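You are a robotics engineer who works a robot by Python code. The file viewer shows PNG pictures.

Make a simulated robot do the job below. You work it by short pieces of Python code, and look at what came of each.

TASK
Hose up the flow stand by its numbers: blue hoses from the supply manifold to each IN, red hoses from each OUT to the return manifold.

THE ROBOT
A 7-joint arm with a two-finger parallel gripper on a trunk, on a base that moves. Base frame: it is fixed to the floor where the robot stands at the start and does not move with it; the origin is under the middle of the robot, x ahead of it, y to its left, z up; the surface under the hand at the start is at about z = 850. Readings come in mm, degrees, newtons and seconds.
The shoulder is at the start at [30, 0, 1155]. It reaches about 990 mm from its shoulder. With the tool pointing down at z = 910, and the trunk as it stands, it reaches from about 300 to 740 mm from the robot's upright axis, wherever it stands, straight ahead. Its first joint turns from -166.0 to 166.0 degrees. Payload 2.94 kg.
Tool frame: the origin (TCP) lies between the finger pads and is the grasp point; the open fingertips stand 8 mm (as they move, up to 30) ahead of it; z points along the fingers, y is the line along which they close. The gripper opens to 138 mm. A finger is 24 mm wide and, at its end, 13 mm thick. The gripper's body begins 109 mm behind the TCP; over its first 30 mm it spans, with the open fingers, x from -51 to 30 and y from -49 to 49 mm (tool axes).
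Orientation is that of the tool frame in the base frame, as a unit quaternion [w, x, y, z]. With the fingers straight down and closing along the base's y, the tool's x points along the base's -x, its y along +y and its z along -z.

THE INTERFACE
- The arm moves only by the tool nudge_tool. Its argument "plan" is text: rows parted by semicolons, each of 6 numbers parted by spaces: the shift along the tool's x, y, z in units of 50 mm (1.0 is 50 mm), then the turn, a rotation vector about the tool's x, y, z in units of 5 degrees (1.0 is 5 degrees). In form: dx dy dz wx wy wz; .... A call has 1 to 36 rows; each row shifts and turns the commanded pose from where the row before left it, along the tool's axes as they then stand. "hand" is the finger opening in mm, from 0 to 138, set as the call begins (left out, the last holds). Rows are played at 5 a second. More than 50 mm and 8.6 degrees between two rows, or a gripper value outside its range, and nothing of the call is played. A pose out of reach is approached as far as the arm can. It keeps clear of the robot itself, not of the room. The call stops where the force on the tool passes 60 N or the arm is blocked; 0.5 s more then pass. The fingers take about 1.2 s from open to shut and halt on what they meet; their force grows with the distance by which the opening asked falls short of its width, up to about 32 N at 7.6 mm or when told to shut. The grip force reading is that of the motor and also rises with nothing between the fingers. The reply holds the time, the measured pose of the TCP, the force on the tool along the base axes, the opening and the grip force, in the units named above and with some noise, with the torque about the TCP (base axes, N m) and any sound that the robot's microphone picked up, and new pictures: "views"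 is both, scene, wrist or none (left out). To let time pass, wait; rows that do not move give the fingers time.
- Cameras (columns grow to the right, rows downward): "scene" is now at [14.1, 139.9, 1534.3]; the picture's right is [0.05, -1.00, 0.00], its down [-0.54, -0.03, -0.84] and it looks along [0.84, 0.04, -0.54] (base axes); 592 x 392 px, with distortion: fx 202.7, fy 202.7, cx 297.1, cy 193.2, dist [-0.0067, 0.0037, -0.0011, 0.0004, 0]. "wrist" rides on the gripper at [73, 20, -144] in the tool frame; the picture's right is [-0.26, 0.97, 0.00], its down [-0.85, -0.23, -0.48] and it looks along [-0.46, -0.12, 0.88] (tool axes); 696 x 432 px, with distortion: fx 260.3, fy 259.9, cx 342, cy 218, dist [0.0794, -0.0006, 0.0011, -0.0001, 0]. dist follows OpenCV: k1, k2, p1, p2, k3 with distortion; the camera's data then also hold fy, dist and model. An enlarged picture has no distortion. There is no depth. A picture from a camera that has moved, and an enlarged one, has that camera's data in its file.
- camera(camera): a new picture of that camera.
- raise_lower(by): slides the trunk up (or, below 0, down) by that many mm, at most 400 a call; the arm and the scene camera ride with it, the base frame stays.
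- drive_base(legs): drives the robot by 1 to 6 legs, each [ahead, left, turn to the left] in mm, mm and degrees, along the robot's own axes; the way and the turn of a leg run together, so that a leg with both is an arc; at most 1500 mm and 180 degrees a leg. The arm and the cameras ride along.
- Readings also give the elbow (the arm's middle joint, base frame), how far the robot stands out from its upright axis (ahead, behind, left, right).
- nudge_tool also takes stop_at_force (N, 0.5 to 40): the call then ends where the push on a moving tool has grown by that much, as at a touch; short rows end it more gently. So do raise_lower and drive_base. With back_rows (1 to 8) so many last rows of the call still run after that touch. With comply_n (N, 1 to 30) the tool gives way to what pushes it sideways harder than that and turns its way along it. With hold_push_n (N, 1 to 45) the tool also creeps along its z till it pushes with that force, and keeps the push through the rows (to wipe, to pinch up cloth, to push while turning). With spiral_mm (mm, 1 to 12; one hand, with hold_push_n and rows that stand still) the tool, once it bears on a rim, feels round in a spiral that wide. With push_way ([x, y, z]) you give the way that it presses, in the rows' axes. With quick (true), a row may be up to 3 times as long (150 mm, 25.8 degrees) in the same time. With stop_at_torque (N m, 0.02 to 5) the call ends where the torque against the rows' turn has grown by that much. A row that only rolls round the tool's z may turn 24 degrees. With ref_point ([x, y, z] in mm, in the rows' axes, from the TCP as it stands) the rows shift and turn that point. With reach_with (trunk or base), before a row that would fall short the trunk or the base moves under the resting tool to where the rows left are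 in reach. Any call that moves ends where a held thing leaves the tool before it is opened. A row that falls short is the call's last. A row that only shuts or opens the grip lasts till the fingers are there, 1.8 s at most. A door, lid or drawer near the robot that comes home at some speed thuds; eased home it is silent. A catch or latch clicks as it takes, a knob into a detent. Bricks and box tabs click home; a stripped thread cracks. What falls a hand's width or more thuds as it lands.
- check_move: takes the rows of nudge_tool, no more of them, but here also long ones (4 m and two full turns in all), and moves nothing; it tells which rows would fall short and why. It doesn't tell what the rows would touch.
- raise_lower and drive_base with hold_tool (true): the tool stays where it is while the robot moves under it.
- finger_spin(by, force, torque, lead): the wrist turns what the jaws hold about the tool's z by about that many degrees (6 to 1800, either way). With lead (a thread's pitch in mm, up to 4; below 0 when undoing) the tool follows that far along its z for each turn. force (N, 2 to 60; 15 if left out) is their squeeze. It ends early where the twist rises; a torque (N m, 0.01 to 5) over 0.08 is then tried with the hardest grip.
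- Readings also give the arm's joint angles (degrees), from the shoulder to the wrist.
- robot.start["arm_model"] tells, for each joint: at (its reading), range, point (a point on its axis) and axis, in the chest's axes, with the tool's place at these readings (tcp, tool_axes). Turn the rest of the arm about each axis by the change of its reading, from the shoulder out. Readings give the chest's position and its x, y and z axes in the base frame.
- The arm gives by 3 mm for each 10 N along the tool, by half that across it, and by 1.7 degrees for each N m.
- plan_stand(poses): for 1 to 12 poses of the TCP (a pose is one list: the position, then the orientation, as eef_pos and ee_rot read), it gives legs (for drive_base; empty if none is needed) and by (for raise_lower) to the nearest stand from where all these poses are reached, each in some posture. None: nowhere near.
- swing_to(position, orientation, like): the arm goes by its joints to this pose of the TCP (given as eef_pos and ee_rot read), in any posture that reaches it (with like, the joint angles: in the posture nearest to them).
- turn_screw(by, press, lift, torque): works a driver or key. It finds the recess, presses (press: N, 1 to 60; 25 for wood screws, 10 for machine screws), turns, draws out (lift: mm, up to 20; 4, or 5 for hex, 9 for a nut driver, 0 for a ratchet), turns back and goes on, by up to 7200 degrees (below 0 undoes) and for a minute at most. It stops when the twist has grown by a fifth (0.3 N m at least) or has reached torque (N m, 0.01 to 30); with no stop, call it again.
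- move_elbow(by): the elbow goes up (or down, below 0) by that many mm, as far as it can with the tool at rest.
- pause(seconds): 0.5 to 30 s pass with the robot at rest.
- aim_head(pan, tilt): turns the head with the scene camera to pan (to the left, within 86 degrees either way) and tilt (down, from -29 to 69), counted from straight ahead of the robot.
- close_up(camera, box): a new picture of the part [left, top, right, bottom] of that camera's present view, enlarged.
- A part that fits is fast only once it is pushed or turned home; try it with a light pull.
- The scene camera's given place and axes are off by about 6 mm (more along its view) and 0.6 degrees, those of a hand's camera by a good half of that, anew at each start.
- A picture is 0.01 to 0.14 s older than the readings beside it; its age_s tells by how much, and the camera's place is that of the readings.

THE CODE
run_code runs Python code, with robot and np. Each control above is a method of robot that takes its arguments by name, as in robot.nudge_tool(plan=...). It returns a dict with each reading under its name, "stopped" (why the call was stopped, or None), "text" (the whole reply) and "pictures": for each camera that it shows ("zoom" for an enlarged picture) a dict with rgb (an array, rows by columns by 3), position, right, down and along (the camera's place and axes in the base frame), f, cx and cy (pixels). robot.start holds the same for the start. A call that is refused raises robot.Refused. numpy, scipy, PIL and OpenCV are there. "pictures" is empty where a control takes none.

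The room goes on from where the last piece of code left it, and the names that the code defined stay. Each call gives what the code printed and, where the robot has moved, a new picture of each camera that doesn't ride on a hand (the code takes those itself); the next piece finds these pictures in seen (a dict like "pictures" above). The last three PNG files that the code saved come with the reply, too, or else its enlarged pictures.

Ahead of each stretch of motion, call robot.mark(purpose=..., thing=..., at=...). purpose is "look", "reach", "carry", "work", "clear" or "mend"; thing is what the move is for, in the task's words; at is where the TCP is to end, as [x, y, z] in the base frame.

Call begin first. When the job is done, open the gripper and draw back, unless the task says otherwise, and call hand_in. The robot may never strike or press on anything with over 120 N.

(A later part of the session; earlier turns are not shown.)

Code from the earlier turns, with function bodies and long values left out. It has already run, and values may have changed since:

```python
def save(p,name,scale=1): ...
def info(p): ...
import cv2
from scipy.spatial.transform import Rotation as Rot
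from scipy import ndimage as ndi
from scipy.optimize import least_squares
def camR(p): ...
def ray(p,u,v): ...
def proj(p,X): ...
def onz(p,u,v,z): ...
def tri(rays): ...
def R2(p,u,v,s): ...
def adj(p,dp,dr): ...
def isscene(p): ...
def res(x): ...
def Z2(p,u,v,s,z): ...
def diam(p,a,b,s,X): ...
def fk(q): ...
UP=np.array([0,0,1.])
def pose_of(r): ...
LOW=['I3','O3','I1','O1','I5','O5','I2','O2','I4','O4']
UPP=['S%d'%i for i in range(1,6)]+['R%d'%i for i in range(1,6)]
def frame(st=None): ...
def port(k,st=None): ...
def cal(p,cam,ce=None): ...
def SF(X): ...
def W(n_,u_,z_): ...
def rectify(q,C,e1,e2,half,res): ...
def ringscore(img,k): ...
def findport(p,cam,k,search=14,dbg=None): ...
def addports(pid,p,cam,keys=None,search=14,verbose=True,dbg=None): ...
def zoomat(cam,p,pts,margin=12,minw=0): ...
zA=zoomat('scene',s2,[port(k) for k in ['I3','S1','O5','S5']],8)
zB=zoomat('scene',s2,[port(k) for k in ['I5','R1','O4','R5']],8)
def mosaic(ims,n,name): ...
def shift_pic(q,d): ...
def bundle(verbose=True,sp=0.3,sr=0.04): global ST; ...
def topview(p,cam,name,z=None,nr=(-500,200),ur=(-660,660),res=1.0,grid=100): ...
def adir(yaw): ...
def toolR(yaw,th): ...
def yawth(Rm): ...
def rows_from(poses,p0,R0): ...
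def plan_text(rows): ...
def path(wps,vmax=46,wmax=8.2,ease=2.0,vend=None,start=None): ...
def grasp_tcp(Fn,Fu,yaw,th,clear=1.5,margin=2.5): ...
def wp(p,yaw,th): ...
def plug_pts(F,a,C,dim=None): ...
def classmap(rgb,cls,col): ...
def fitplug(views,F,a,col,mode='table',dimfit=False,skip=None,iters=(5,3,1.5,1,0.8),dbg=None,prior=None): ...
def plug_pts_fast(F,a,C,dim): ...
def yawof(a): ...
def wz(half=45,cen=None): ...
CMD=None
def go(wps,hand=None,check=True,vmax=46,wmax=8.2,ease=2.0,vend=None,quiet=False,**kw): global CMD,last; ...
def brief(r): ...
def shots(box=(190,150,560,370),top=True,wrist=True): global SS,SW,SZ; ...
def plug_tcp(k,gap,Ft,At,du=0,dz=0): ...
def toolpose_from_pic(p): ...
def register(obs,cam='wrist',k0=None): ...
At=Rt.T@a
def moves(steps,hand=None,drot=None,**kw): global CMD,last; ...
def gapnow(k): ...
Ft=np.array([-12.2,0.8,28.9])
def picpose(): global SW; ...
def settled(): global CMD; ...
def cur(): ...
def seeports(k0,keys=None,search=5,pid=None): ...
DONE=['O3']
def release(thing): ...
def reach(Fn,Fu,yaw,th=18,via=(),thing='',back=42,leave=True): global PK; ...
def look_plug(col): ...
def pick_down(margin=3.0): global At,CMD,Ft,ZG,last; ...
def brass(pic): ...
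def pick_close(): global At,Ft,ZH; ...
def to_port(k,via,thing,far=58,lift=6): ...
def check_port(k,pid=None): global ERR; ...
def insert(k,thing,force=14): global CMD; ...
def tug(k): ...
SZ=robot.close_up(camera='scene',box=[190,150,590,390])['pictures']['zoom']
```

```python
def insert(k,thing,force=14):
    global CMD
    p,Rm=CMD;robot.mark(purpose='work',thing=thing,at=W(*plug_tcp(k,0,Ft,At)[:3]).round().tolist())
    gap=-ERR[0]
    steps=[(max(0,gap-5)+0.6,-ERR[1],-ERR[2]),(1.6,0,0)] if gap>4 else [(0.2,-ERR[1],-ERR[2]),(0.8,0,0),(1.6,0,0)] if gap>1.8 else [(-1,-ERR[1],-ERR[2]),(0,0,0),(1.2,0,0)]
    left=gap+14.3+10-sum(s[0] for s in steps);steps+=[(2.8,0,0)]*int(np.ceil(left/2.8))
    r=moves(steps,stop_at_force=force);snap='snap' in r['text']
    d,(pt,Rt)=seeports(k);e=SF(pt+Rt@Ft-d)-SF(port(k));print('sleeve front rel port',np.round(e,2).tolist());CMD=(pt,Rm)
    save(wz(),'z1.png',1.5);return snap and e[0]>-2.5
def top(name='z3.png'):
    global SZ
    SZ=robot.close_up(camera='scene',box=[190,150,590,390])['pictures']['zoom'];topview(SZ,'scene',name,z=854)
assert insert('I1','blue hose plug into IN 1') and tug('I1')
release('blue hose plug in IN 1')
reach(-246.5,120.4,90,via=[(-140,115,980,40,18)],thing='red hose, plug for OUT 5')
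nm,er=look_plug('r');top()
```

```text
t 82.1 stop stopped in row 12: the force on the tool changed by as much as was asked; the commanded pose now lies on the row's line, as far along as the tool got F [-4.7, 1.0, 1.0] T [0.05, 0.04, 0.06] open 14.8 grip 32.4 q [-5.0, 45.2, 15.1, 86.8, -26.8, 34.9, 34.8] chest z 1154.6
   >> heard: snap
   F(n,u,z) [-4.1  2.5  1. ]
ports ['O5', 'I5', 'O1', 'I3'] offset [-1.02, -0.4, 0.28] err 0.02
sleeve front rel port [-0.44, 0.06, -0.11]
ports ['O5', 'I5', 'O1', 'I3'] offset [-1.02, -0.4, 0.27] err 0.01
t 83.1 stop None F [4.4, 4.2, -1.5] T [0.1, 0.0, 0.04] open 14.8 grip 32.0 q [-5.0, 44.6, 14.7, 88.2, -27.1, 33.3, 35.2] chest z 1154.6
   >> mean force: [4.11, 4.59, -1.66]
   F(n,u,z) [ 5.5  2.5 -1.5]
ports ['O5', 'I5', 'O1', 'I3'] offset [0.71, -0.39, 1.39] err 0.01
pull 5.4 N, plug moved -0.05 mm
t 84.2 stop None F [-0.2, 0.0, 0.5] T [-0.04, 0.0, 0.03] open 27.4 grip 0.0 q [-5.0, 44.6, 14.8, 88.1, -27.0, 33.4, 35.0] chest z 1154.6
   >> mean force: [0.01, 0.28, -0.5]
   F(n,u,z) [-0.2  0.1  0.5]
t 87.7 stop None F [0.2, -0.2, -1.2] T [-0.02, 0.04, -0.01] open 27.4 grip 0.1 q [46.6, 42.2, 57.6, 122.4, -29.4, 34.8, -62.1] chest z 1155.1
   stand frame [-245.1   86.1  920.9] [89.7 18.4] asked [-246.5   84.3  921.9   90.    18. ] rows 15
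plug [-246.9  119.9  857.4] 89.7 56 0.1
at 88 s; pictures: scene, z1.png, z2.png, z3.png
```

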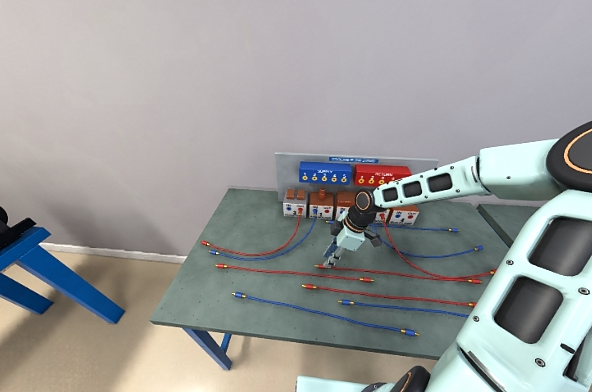

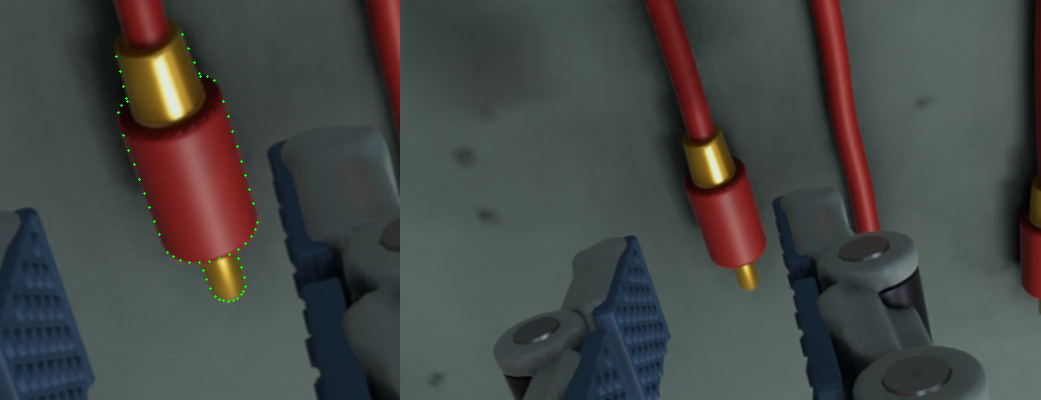

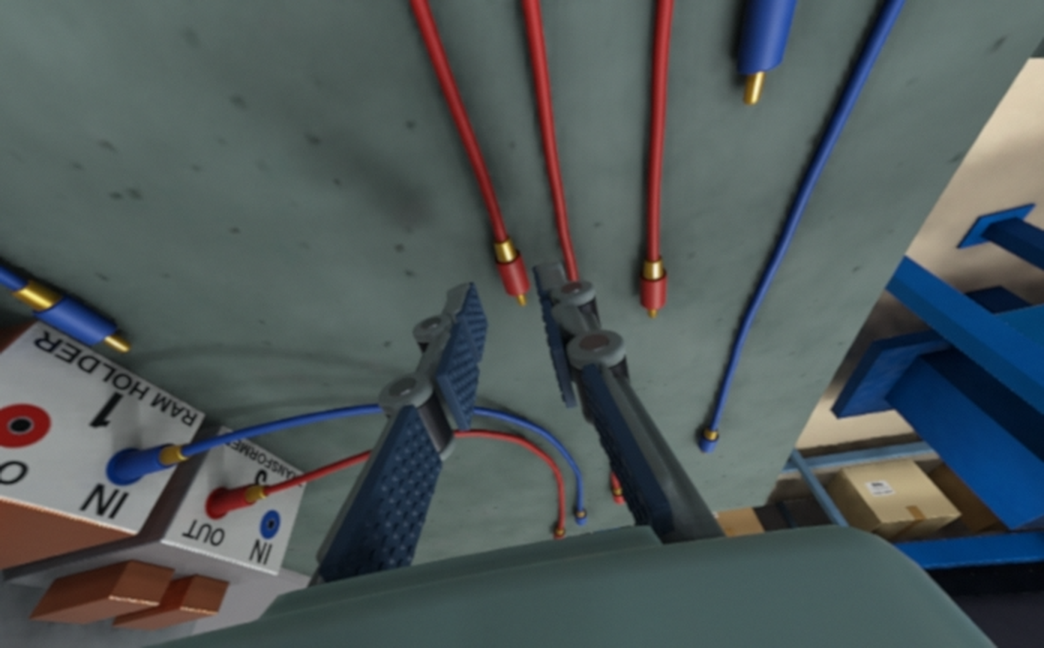

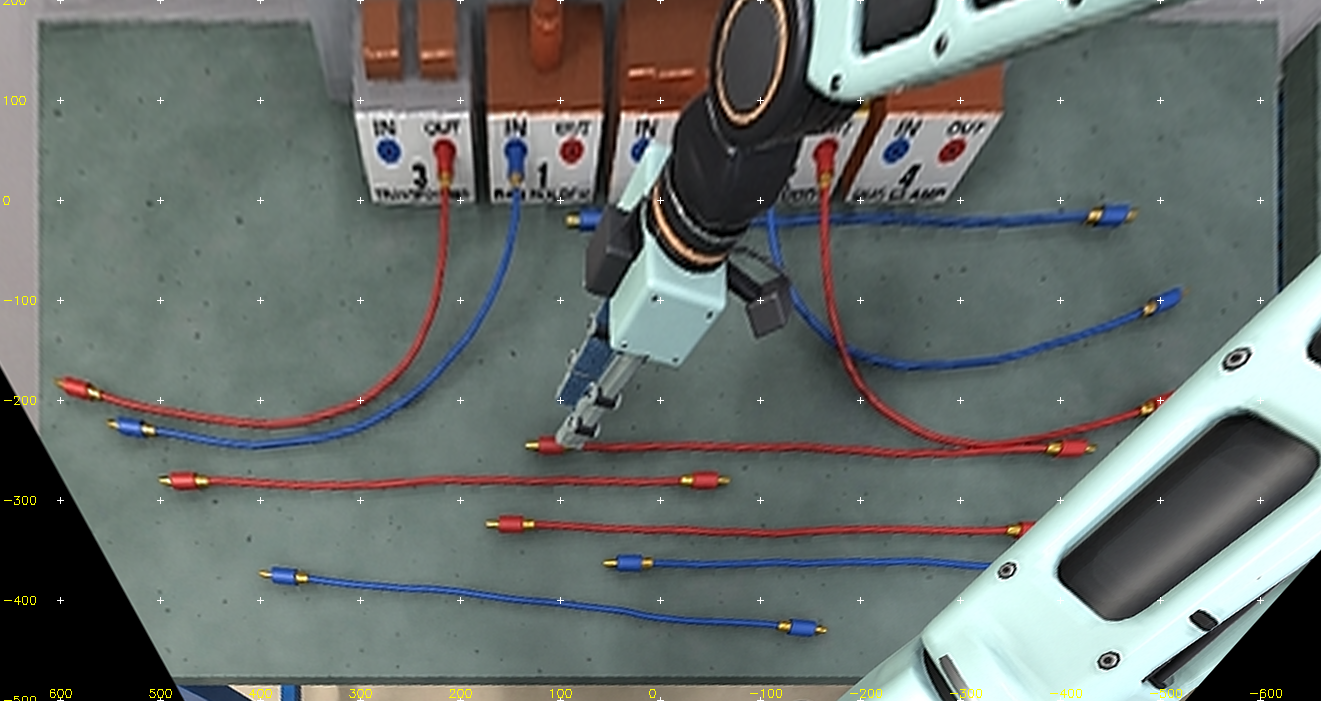

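```python
assert pick_down(3.5) and pick_close()
to_port('O5',[(-243,88,912,84,18),(-175,5,935,36,18)],'red hose to OUT 5')
check_port('O5','w13');top()
```

```text
t 91.2 stop stopped in row 15: the force on the tool changed by as much as was asked; the commanded pose now lies on the row's line, as far along as the tool got F [-0.3, -0.4, 1.2] T [0.03, -0.03, 0.0] open 27.4 grip 0.0 q [40.5, 45.1, 51.0, 122.8, -33.2, 29.1, -58.8] chest z 1155.1
axis z 858.2 Ft [-16.2   0.3  31.7] [-0.951, 0.002, 0.309] margin 4.6 57 0.06
t 91.9 stop None F [0.2, -0.2, 0.2] T [0.03, -0.01, -0.02] open 14.8 grip 31.4 q [40.5, 45.1, 51.0, 122.8, -33.2, 29.1, -58.8] chest z 1155.1
   >> mean force: [-0.17, 0.14, 0.29]
   F(n,u,z) [ 0.1 -0.3  0.2]
brass [[5411.   350.7  192.4  134.   242. ]
 [1088.   414.   366.1  346.   385. ]] [[5435.   352.9  189.4  130.   236. ]
 [ 801.   409.   367.7  350.   385. ]]
t 95.5 stop None F [-0.5, -0.6, -0.3] T [0.02, 0.01, 0.02] open 14.8 grip 32.1 q [11.9, 39.3, 12.2, 98.4, -15.7, 25.8, 9.9] chest z 1155.1
   stand frame [-47.2 -28.8 923.5] [-0.4 17.9] asked [-45.5 -26.5 925.2   0.   18. ] rows 16
ports ['O4', 'I4', 'I5', 'O1'] offset [-0.16, 0.3, 0.38] err 0.02
ferrule then [5435.   352.9  189.4  130.   236. ] now [4950.   350.7  189.7  132.   234. ]
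tip rel port [-7.6, -2.94, -2.19] plug yaw -0.4 pitch -0.2
at 96 s; pictures: scene, z1.png, z2.png, z3.png
```

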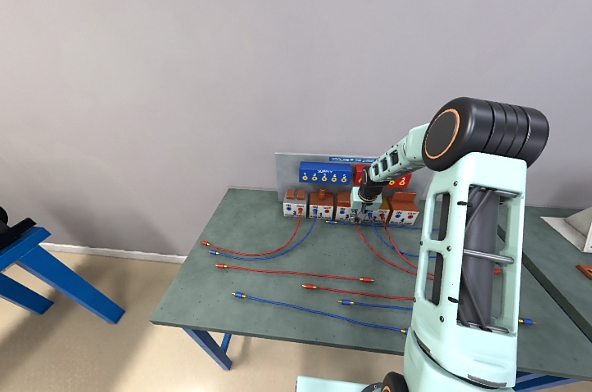

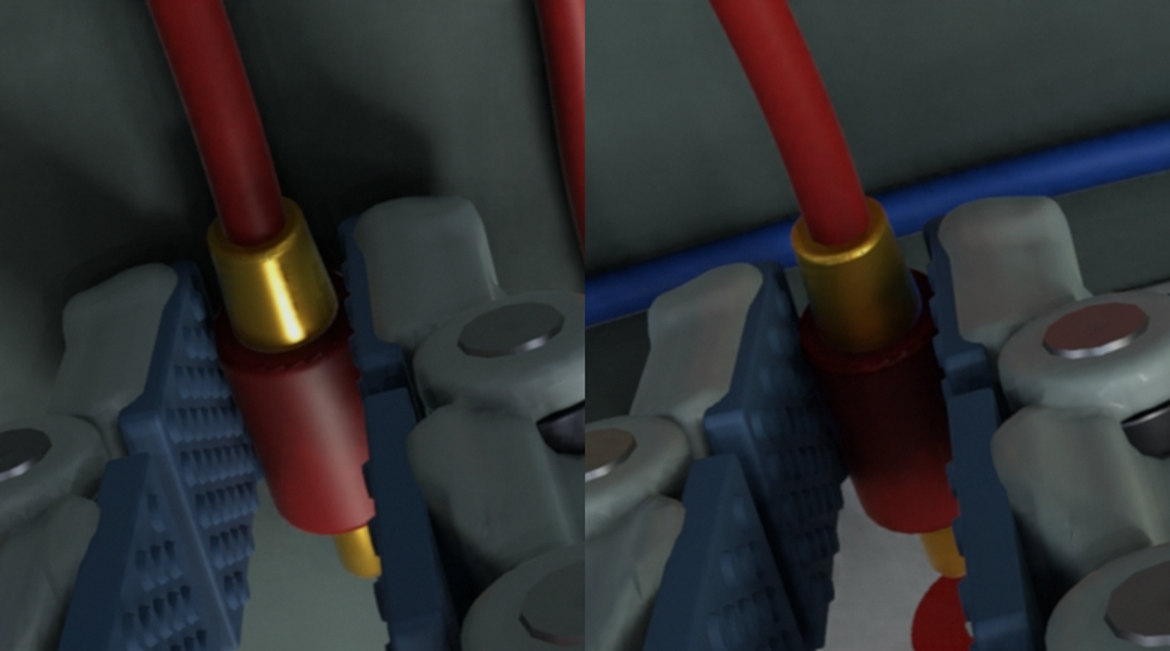

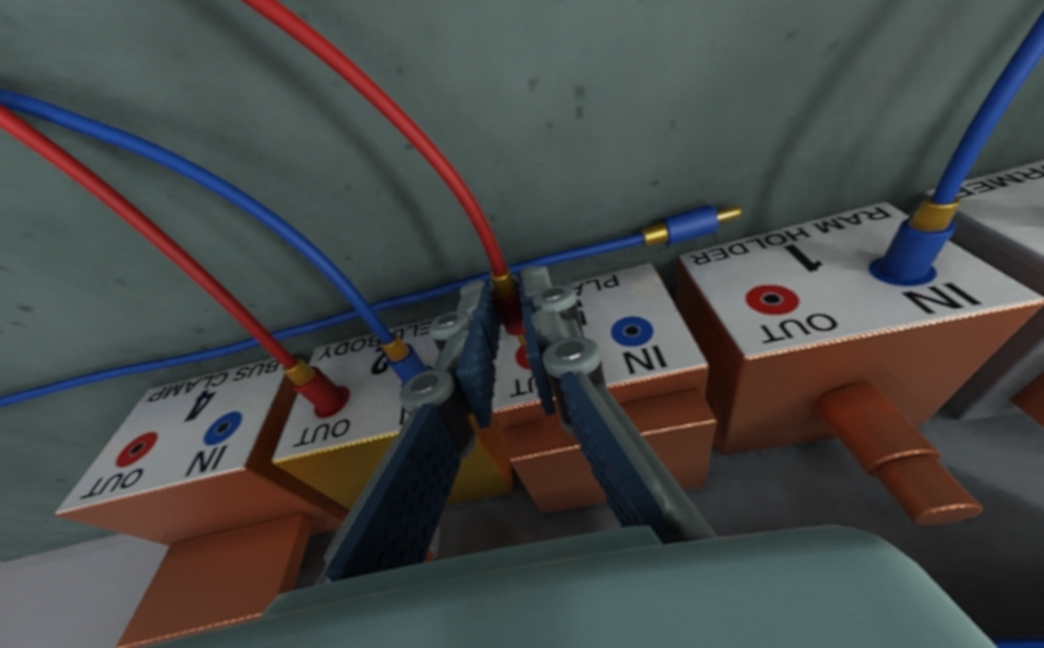

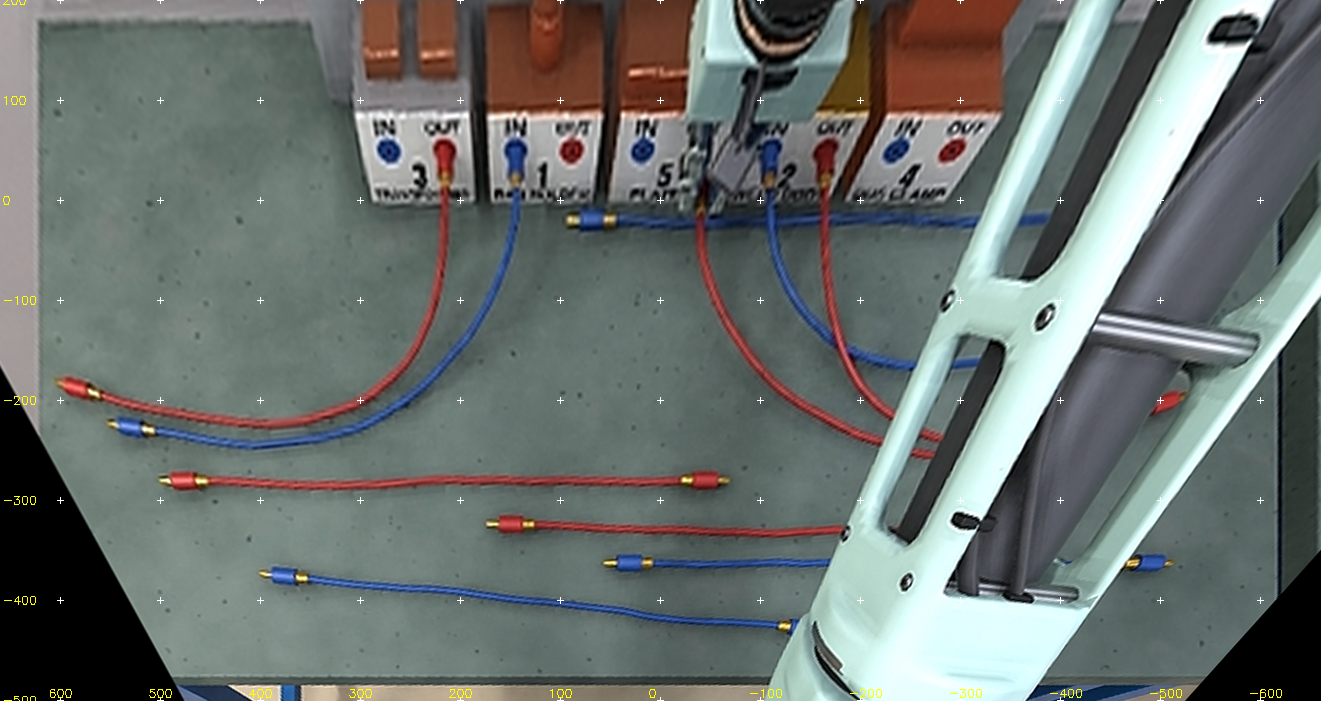

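```python
assert insert('O5','red hose plug into OUT 5') and tug('O5')
release('red hose plug in OUT 5')
reach(-282,-56,-90,via=[(-160,-15,980,-40,18)],thing='red hose, plug for OUT 1')
nm,er=look_plug('r');top()
```

```text
t 98.4 stop stopped in row 12: the force on the tool changed by as much as was asked; the commanded pose now lies on the row's line, as far along as the tool got F [-3.1, -0.7, 0.3] T [-0.02, 0.08, 0.02] open 14.8 grip 32.2 q [11.5, 42.3, 12.7, 92.0, -15.0, 30.4, 8.9] chest z 1155.1
   >> heard: snap
   F(n,u,z) [-3.2  0.4  0.3]
ports ['O4', 'I4', 'I5', 'O1'] offset [-0.2, -0.15, -0.88] err 0.01
sleeve front rel port [-0.35, -0.03, -0.24]
ports ['O4', 'I4', 'I5', 'O1'] offset [-0.21, -0.15, -0.88] err 0.02
t 99.4 stop None F [2.5, 1.1, -2.6] T [-0.02, 0.02, 0.01] open 14.8 grip 32.1 q [11.7, 41.6, 12.6, 93.5, -15.1, 28.4, 9.1] chest z 1154.5
   >> mean force: [3.68, 1.27, -2.2]
   F(n,u,z) [ 2.7  0.2 -2.6]
ports ['O4', 'I4', 'I5', 'O1'] offset [0.83, 0.27, 0.21] err 0.01
pull 3.9 N, plug moved -0.13 mm
t 100.4 stop None F [0.0, 0.0, -0.1] T [-0.01, -0.03, -0.03] open 27.6 grip 0.0 q [11.7, 41.7, 12.6, 93.3, -15.1, 28.7, 9.0] chest z 1154.0
   >> mean force: [0.24, 0.21, -0.56]
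   F(n,u,z) [ 0.   0.  -0.1]
t 103.8 stop None F [0.5, -0.7, 0.4] T [0.01, -0.03, 0.01] open 27.6 grip 0.0 q [-30.4, 24.7, -22.2, 127.8, -15.9, 33.9, 114.0] chest z 1154.0
   stand frame [-283.6  -18.4  925.1] [-90.7  18.4] asked [-282.   -19.9  921.9  -90.    18. ] rows 15
plug [-283.2  -54.3  857.4] -90.3 56 0.1
at 104 s; pictures: scene, z1.png, z2.png, z3.png
```

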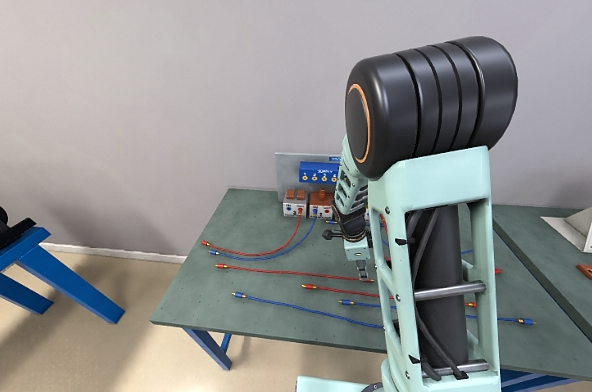

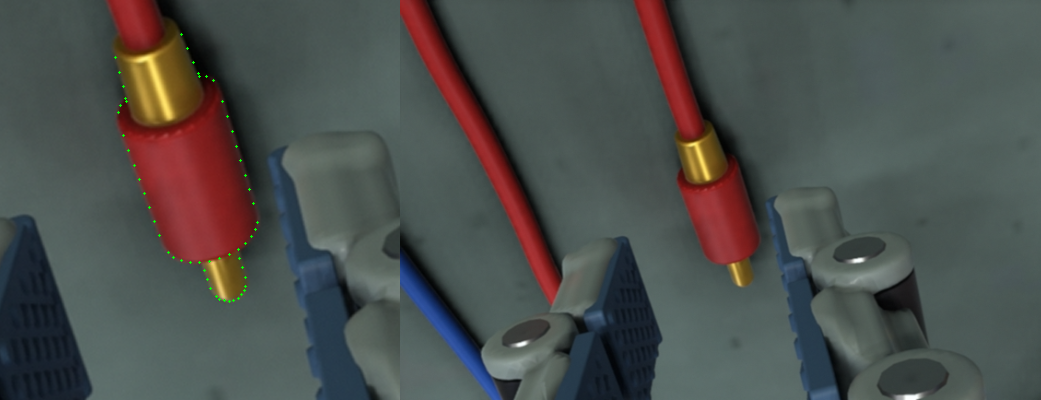

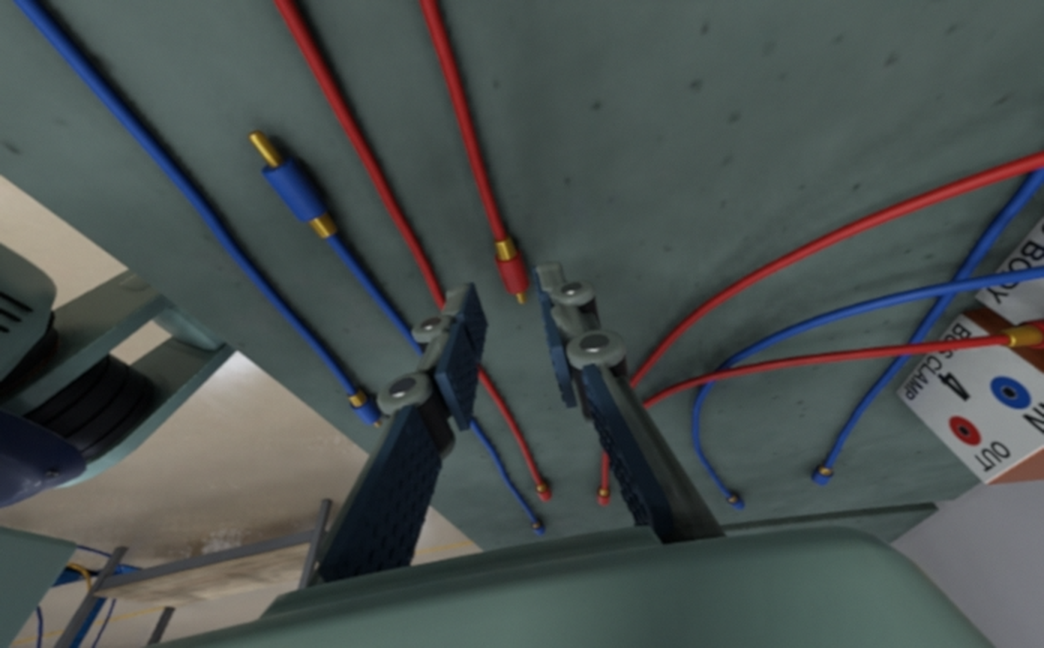

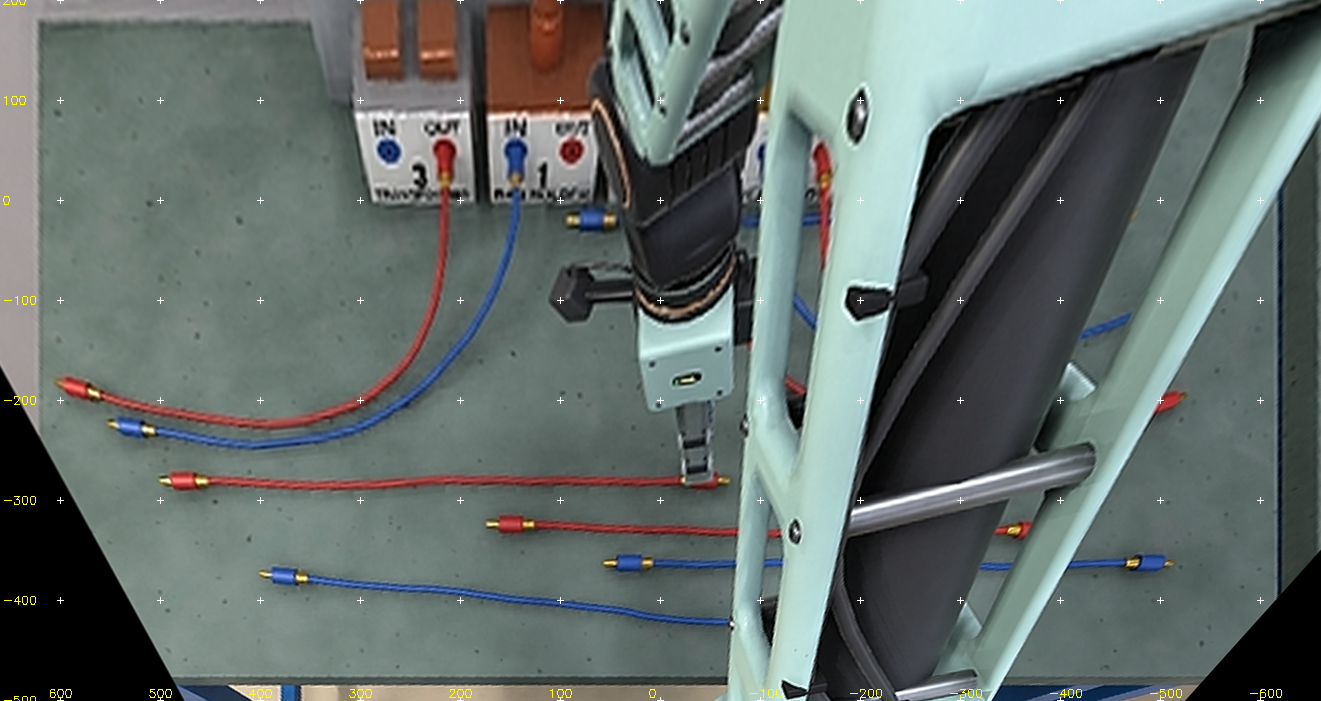

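```python
assert pick_down(3.3) and pick_close()
to_port('O1',[(-278,-22,912,-84,18),(-190,55,935,-36,18)],'red hose to OUT 1')
check_port('O1','w14');top()
```

```text
t 106.8 stop stopped in row 13: the force on the tool changed by as much as was asked; the commanded pose now lies on the row's line, as far along as the tool got F [-0.3, -0.3, 0.4] T [0.05, -0.01, 0.0] open 27.6 grip 0.2 q [-28.4, 31.2, -21.9, 128.6, -15.3, 26.3, 113.5] chest z 1154.0
axis z 858.0 Ft [-14.4   2.   31.3] [-0.949, 0.006, 0.314] margin 2.8 57 0.08
t 107.7 stop None F [0.1, 0.1, -0.7] T [0.0, 0.0, -0.03] open 14.6 grip 32.1 q [-28.4, 31.2, -21.9, 128.6, -15.3, 26.3, 113.5] chest z 1154.0
   >> mean force: [0.24, -0.1, 0.43]
   F(n,u,z) [ 0.1  0.1 -0.7]
brass [[5793.   357.8  179.8  120.   226. ]
 [1091.   421.5  355.3  335.   374. ]] [[5838.   348.5  182.4  122.   228. ]
 [ 693.   405.9  359.2  341.   376. ]]
t 111.3 stop None F [0.9, -0.2, 0.4] T [0.0, -0.03, -0.01] open 14.6 grip 32.0 q [-1.0, 41.1, 12.5, 95.1, -24.1, 28.7, 29.4] chest z 1154.0
   stand frame [-40.6  89.7 921.2] [-0.5 18. ] asked [-43.8  91.5 925.2   0.   18.3] rows 16
ports ['I3'] offset [-0.84, 0.66, -0.11] err 0.00
ferrule then [5838.   348.5  182.4  122.   228. ] now [6346.   354.9  171.   105.   227. ]
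tip rel port [-2.06, -2.81, -4.0] plug yaw -0.5 pitch -0.3
at 111 s; pictures: scene, z1.png, z2.png, z3.png
```

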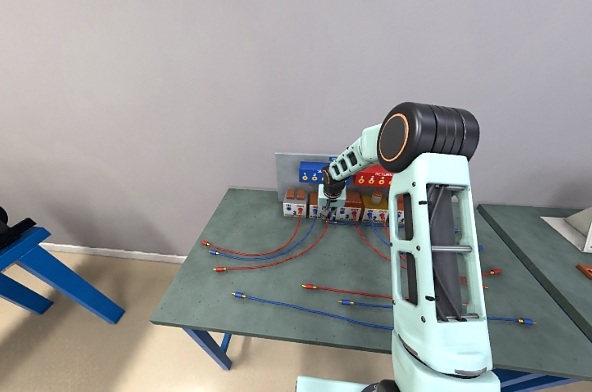

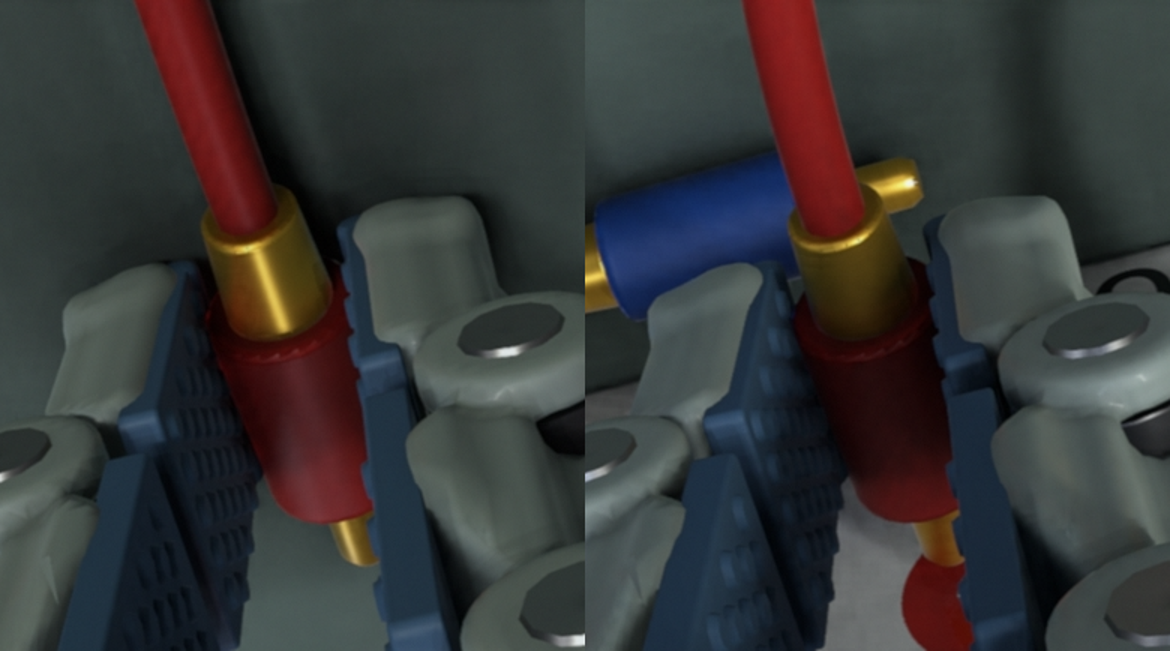

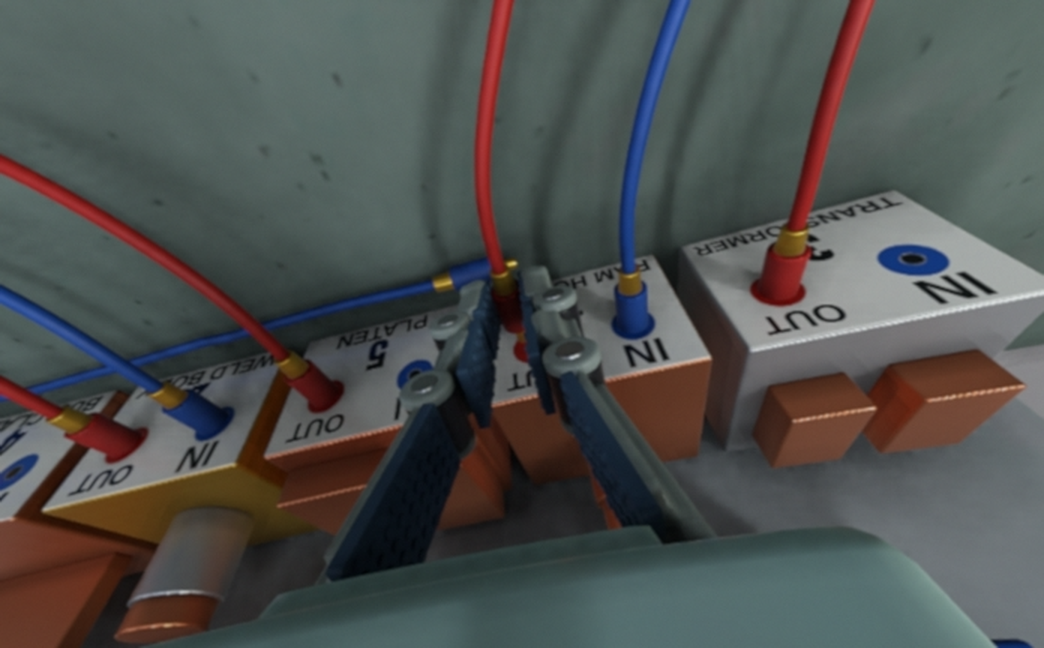

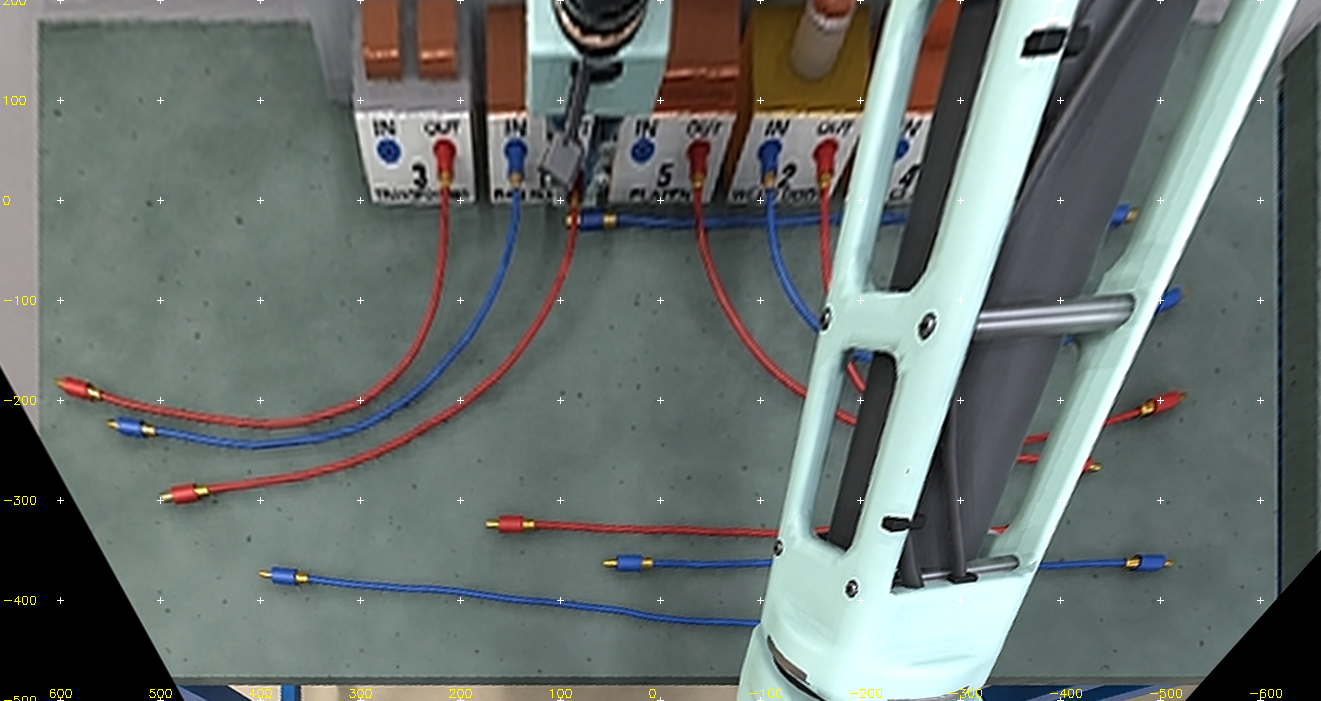

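```python
RES=5
FEAT=[]
def make_feats():
    o,n,u=frame();pts=[]
    for k in LOW: pts.append((port(k)+UP*17.5,(13,7),k))
    for i in range(5):
        c=(port(LOW[2*i])+port(LOW[2*i+1]))/2
        pts+=[(c-UP*22,(10,12),LOW[2*i]),(c-UP*40+u*17,(16,7),LOW[2*i]),(c-UP*40-u*17,(16,7),LOW[2*i+1])]
    for k in UPP: pts.append((port(k)+UP*20,(9,10),k))
    for k in('S3','R3'): pts+=[(port(k)+UP*36+u*15,(15,7),k),(port(k)+UP*36-u*15,(15,7),k)]
    ims=[]
    for X,hw,k in pts:
        for z in(zA,zB):
            q=cal(z,'scene');f=findport(z,'scene',k,5)
            if f is None: continue
            uv=proj(q,[X+u*hw[0]*s+UP*hw[1]*t for s in(1,-1) for t in(1,-1)])
            if uv.min()<1 or uv[:,0].max()>590 or uv[:,1].max()>391: continue
            im=rectify(q,X-u*f[1][0]-UP*f[1][1],-u,-UP,hw,RES);FEAT.append((X,hw,im[...,1].astype(np.float32)));ims.append(cv2.copyMakeBorder(im,0,125-im.shape[0],0,165-im.shape[1],cv2.BORDER_CONSTANT));break
    mosaic(ims,8,'z3.png')
make_feats();print(len(FEAT))
def findfeat(z,ft,search=4):
    X,hw,T=ft;o,n,u=frame();q=cal(z,'wrist');H,Wd=z['rgb'].shape[:2]
    uv=proj(q,[X+u*(hw[0]+1)*s+UP*(hw[1]+1)*t for s in(1,-1) for t in(1,-1)])
    if uv.min()<1 or uv[:,0].max()>Wd-2 or uv[:,1].max()>H-2: return None
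    im=rectify(q,X,-u,-UP,(hw[0]+search,hw[1]+search),RES)[...,1].astype(np.float32)
    m=cv2.matchTemplate(ndi.gaussian_filter(im,2),ndi.gaussian_filter(T,1.5),cv2.TM_CCOEFF_NORMED);iy,ix=np.unravel_index(m.argmax(),m.shape)
    if m.max()<0.9 or not(0<iy<m.shape[0]-1 and 0<ix<m.shape[1]-1): return None
    sp=lambda a,b,c:0.5*(a-c)/(a-2*b+c)
    c=np.array([ix+sp(*m[iy,ix-1:ix+2]),iy+sp(*m[iy-1:iy+2,ix])])/RES-search
    return proj(q,X-u*c[0]-UP*c[1])[0]
def seeports(k0,keys=None,search=5,pid=None):
    pp=picpose();q=cal(SW,'wrist');obs=[];names=[];nf=0;got=set()
    allX=np.array([f[0] for f in FEAT]+[port(k) for k in LOW+UPP]);ok=((allX-q['position'])@q['along']>60)&(np.linalg.norm(allX-q['position'],axis=1)<480)
    uv=proj(q,allX)
    for x0 in(0,150,300,450):
        m=ok&(uv[:,0]>x0)&(uv[:,0]<x0+246)&(uv[:,1]>10)&(uv[:,1]<365)
        if not m.any(): continue
        y0,y1=max(0,uv[m,1].min()-25),min(432,uv[m,1].max()+25)
        for ya,yb in([(y0,y1)] if y1-y0<200 else [(y0,(y0+y1)/2+25),((y0+y1)/2-25,y1)]):
            z=robot.close_up(camera='wrist',box=[x0,int(ya),x0+246,int(yb)])['pictures']['zoom'];zi={a:b for a,b in z.items() if a!='rgb'}
            for i in np.nonzero(m)[0]:
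                if i in got: continue
                if i<len(FEAT):
                    f=findfeat(z,FEAT[i])
                    if f is not None: obs.append((zi,allX[i],f,0.2));got.add(i);nf+=1
                else:
                    k=(LOW+UPP)[i-len(FEAT)]
                    if k in DONE: continue
                    f=findport(z,'wrist',k,search)
                    if f is not None and abs(f[2]-10.5)<0.35: obs.append((zi,allX[i],f[0],0.1));got.add(i);names.append(k)
    C=port(k0);qs=[cal(o[0],'wrist') for o in obs]
    def res(x):
        Rz=Rot.from_rotvec(np.radians(x[3:])).as_matrix();out=[x[:3]/1.2,x[3:]/0.12]
        for q,(p,X,uv,sg) in zip(qs,obs):
            X=C+Rz@(X-C)+x[:3];out.append((proj(q,X)[0]-uv)*((X-q['position'])@q['along'])/q['f']/sg)
        return np.concatenate(out)
    s=least_squares(res,np.zeros(6),loss='cauchy',f_scale=1.5);o,n,u=frame();d=s.x[:3]
    print('ports',names,'labels',nf,'offset',np.round([d@n,d@u,d[2]],2).tolist(),'sd %.2f'%np.sqrt(np.linalg.inv(s.jac.T@s.jac)[2,2]),'median res %.2f'%np.median(np.abs(s.fun[6:])));return d,pp
def to_port(k,via,thing,far=58,lift=6):
    e=plug_tcp(k,14.3+8,Ft,At,dz=1.5);robot.mark(purpose='carry',thing=thing,at=W(*plug_tcp(k,0,Ft,At)[:3]).round().tolist())
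    go(list(via)+[plug_tcp(k,far,Ft,At,dz=lift),plug_tcp(k,38,Ft,At,dz=1.5),e],vend=4)
check_port('O1')
```

```text
39
ports ['I4', 'I3'] labels 10 offset [0.02, 1.28, -0.99] sd 0.06 median res 0.05
ferrule then [5838.   348.5  182.4  122.   228. ] now [6347.   355.   171.1  105.   227. ]
tip rel port [-2.92, -3.43, -3.12] plug yaw -0.5 pitch -0.3
at 111 s; pictures: z3.png, z1.png, z2.png
```

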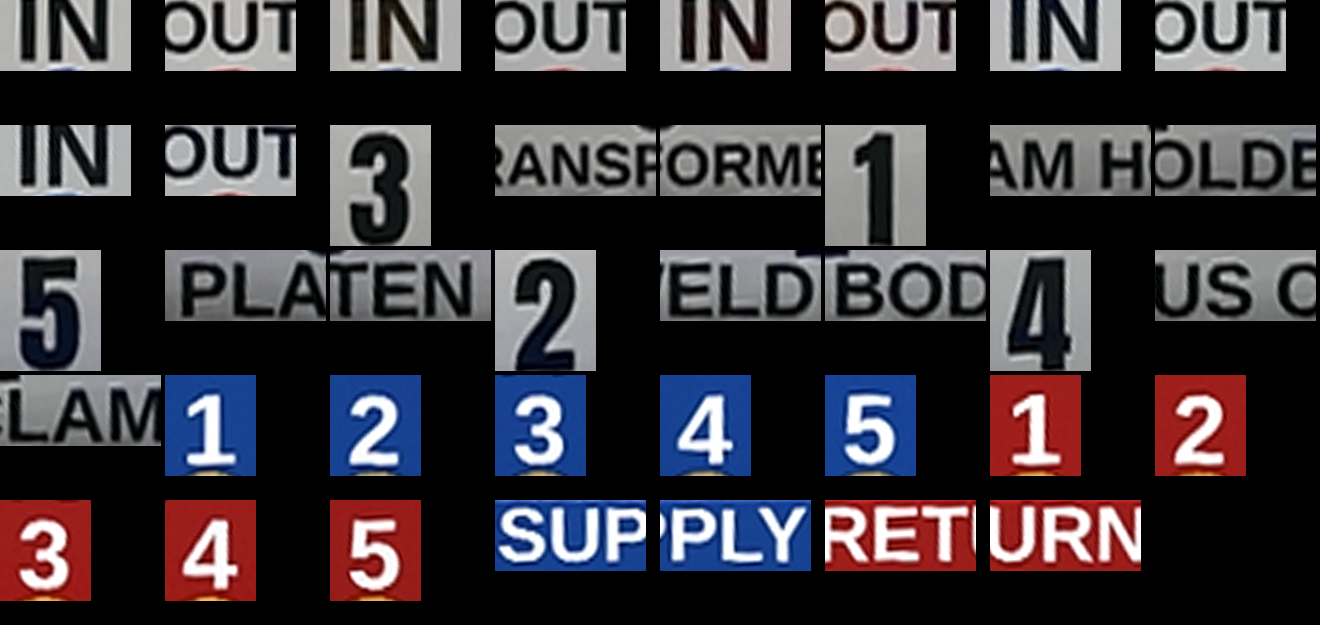

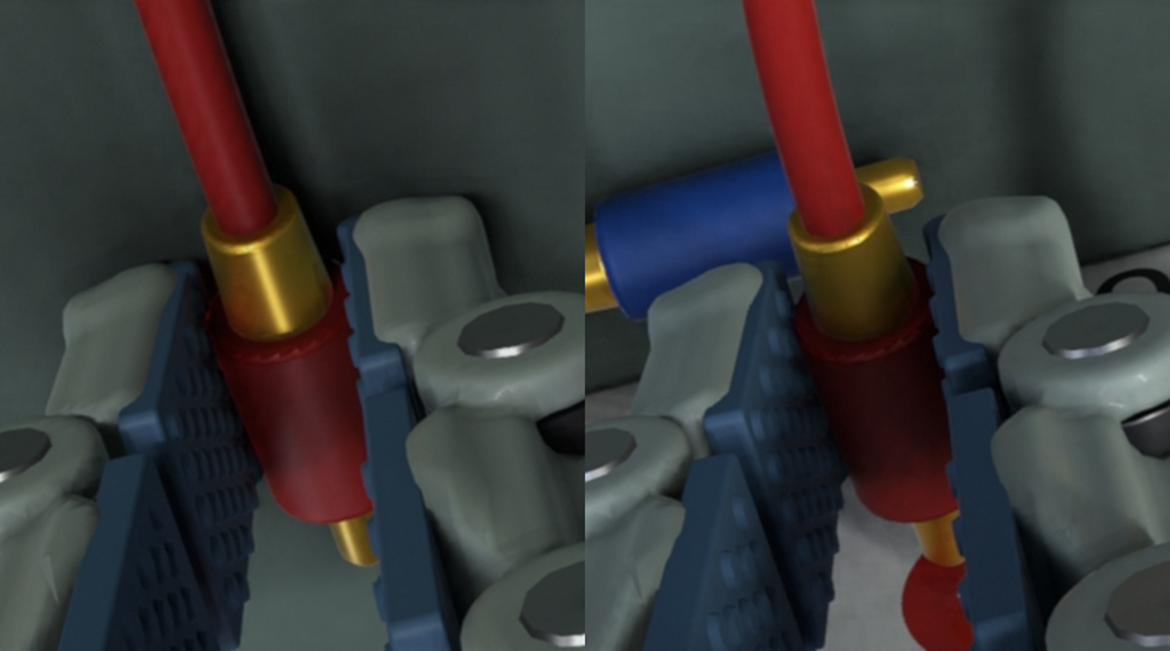

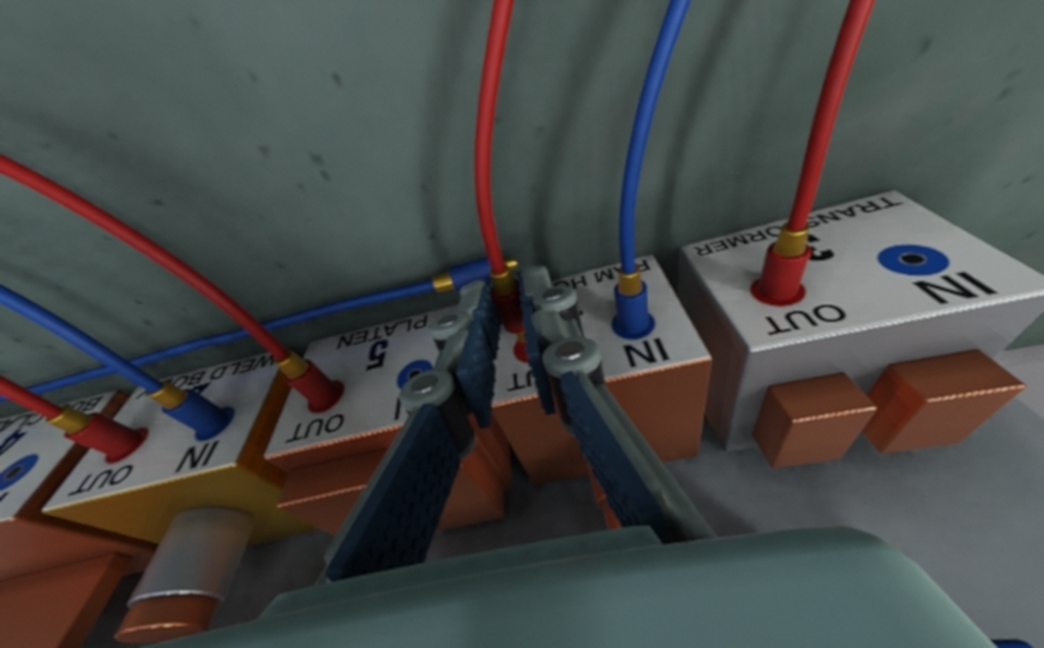

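```python
assert insert('O1','red hose plug into OUT 1') and tug('O1')
release('red hose plug in OUT 1')
reach(-429,-152,-96,via=[(-200,0,990,-40,18)],thing='blue hose, plug for IN 5')
nm,er=look_plug('b');top()
```

```text
t 114.2 stop stopped in row 12: the force on the tool changed by as much as was asked; the commanded pose now lies on the row's line, as far along as the tool got F [-3.9, -1.6, 1.3] T [0.01, 0.01, -0.02] open 14.6 grip 32.2 q [-1.0, 43.4, 13.2, 90.0, -23.5, 32.4, 28.2] chest z 1153.9
   >> heard: snap
   F(n,u,z) [-4.2 -0.2  1.3]
ports ['I5', 'I3'] labels 11 offset [-0.43, -0.03, 0.15] sd 0.06 median res 0.12
sleeve front rel port [-0.64, 0.19, 0.25]
ports ['I5', 'I3'] labels 11 offset [-0.43, -0.03, 0.14] sd 0.06 median res 0.12
t 115.2 stop None F [4.9, -0.8, -2.4] T [-0.04, -0.08, -0.03] open 14.6 grip 32.0 q [-0.8, 42.9, 13.2, 91.0, -23.5, 31.1, 28.4] chest z 1155.1
   >> mean force: [4.88, -0.45, -2.77]
   F(n,u,z) [ 4.4 -2.4 -2.4]
ports ['I5', 'I3'] labels 11 offset [-0.17, -0.4, 0.25] sd 0.06 median res 0.09
pull 4.5 N, plug moved -0.00 mm
t 116.4 stop None F [1.3, 0.3, -0.4] T [0.0, -0.03, -0.03] open 27.7 grip 0.0 q [-0.8, 42.8, 13.2, 91.2, -23.4, 30.9, 28.4] chest z 1153.9
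   >> mean force: [0.33, -0.07, -0.56]
   F(n,u,z) [ 1.3 -0.1 -0.4]
CHECK: would fall short: row 14, 15, 16 (row 14: joint 4 at its end (1 is at the shoulder); short by 14.0 mm and 2.0 degrees; the last pose is in reach with the trunk moved by -150.0 mm; with reach_with the robot looks for a place from which the rows are in reach)
Traceback (most recent call last):
  File "code46", line 4, in <module>
    reach(-429,-152,-96,via=[(-200,0,990,-40,18)],thing='blue hose, plug for IN 5')
    ~~~~~^^^^^^^^^^^^^^^^^^^^^^^^^^^^^^^^^^^^^^^^^^^^^^^^^^^^^^^^^^^^^^^^^^^^^^^^^^
  File "code31", line 38, in reach
    go(wps+list(via)+[wp(g-z*(back+25),yaw,th),wp(g-z*back,yaw,th)],hand=28,vend=3)
    ~~^^^^^^^^^^^^^^^^^^^^^^^^^^^^^^^^^^^^^^^^^^^^^^^^^^^^^^^^^^^^^^^^^^^^^^^^^^^^^
  File "code19", line 9, in go
    if 'every row is in reach' not in c['text']: print('CHECK:',c['text']); raise RuntimeError('not in reach')
                                                                            ^^^^^^^^^^^^^^^^^^^^^^^^^^^^^^^^^^
RuntimeError: not in reach
at 116 s; pictures: scene, z1.png
```

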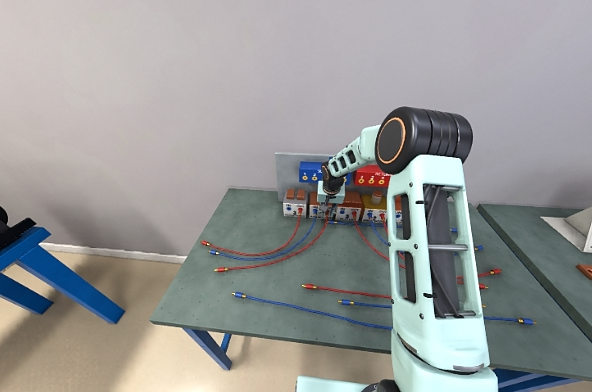

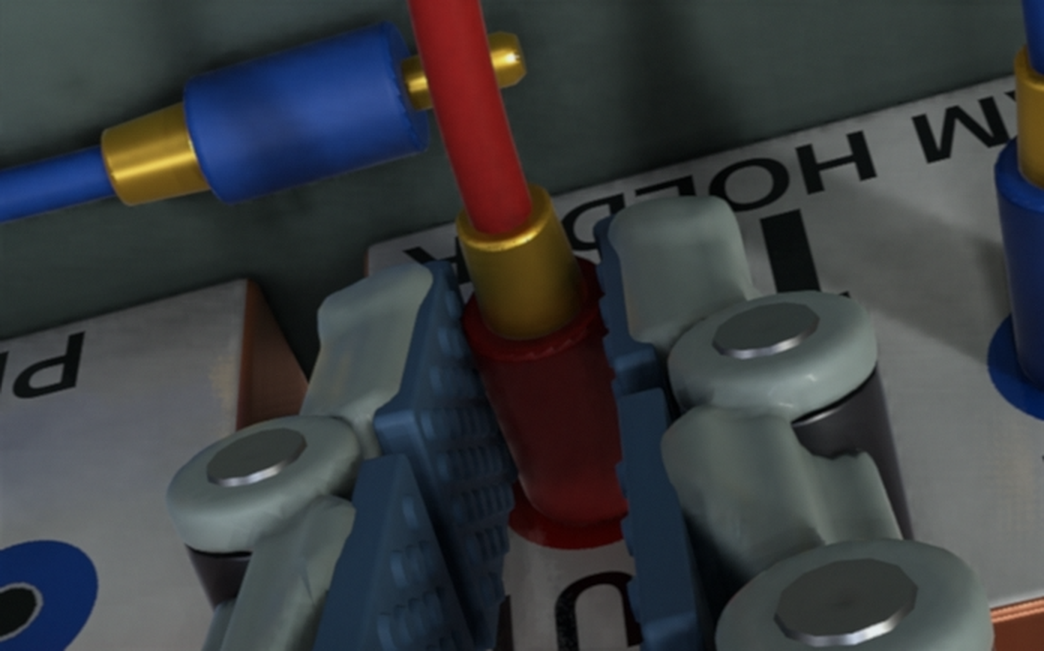

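```python
reach(-364,42,90,via=[(-180,55,985,40,18)],thing='blue hose, plug for IN 4')
nm,er=look_plug('b');top()
```

```text
t 120.0 stop None F [-0.1, -0.1, -0.1] T [0.0, 0.05, 0.02] open 27.7 grip 0.0 q [72.2, 30.8, 64.3, 142.4, -20.8, 28.5, -81.3] chest z 1153.5
   stand frame [-362.5   10.5  924.3] [89.5 18.2] asked [-364.     5.9  921.9   90.    18. ] rows 16
plug [-363.7   43.7  857.4] 90.1 56 0.09
at 120 s; pictures: scene, z1.png, z2.png, z3.png
```

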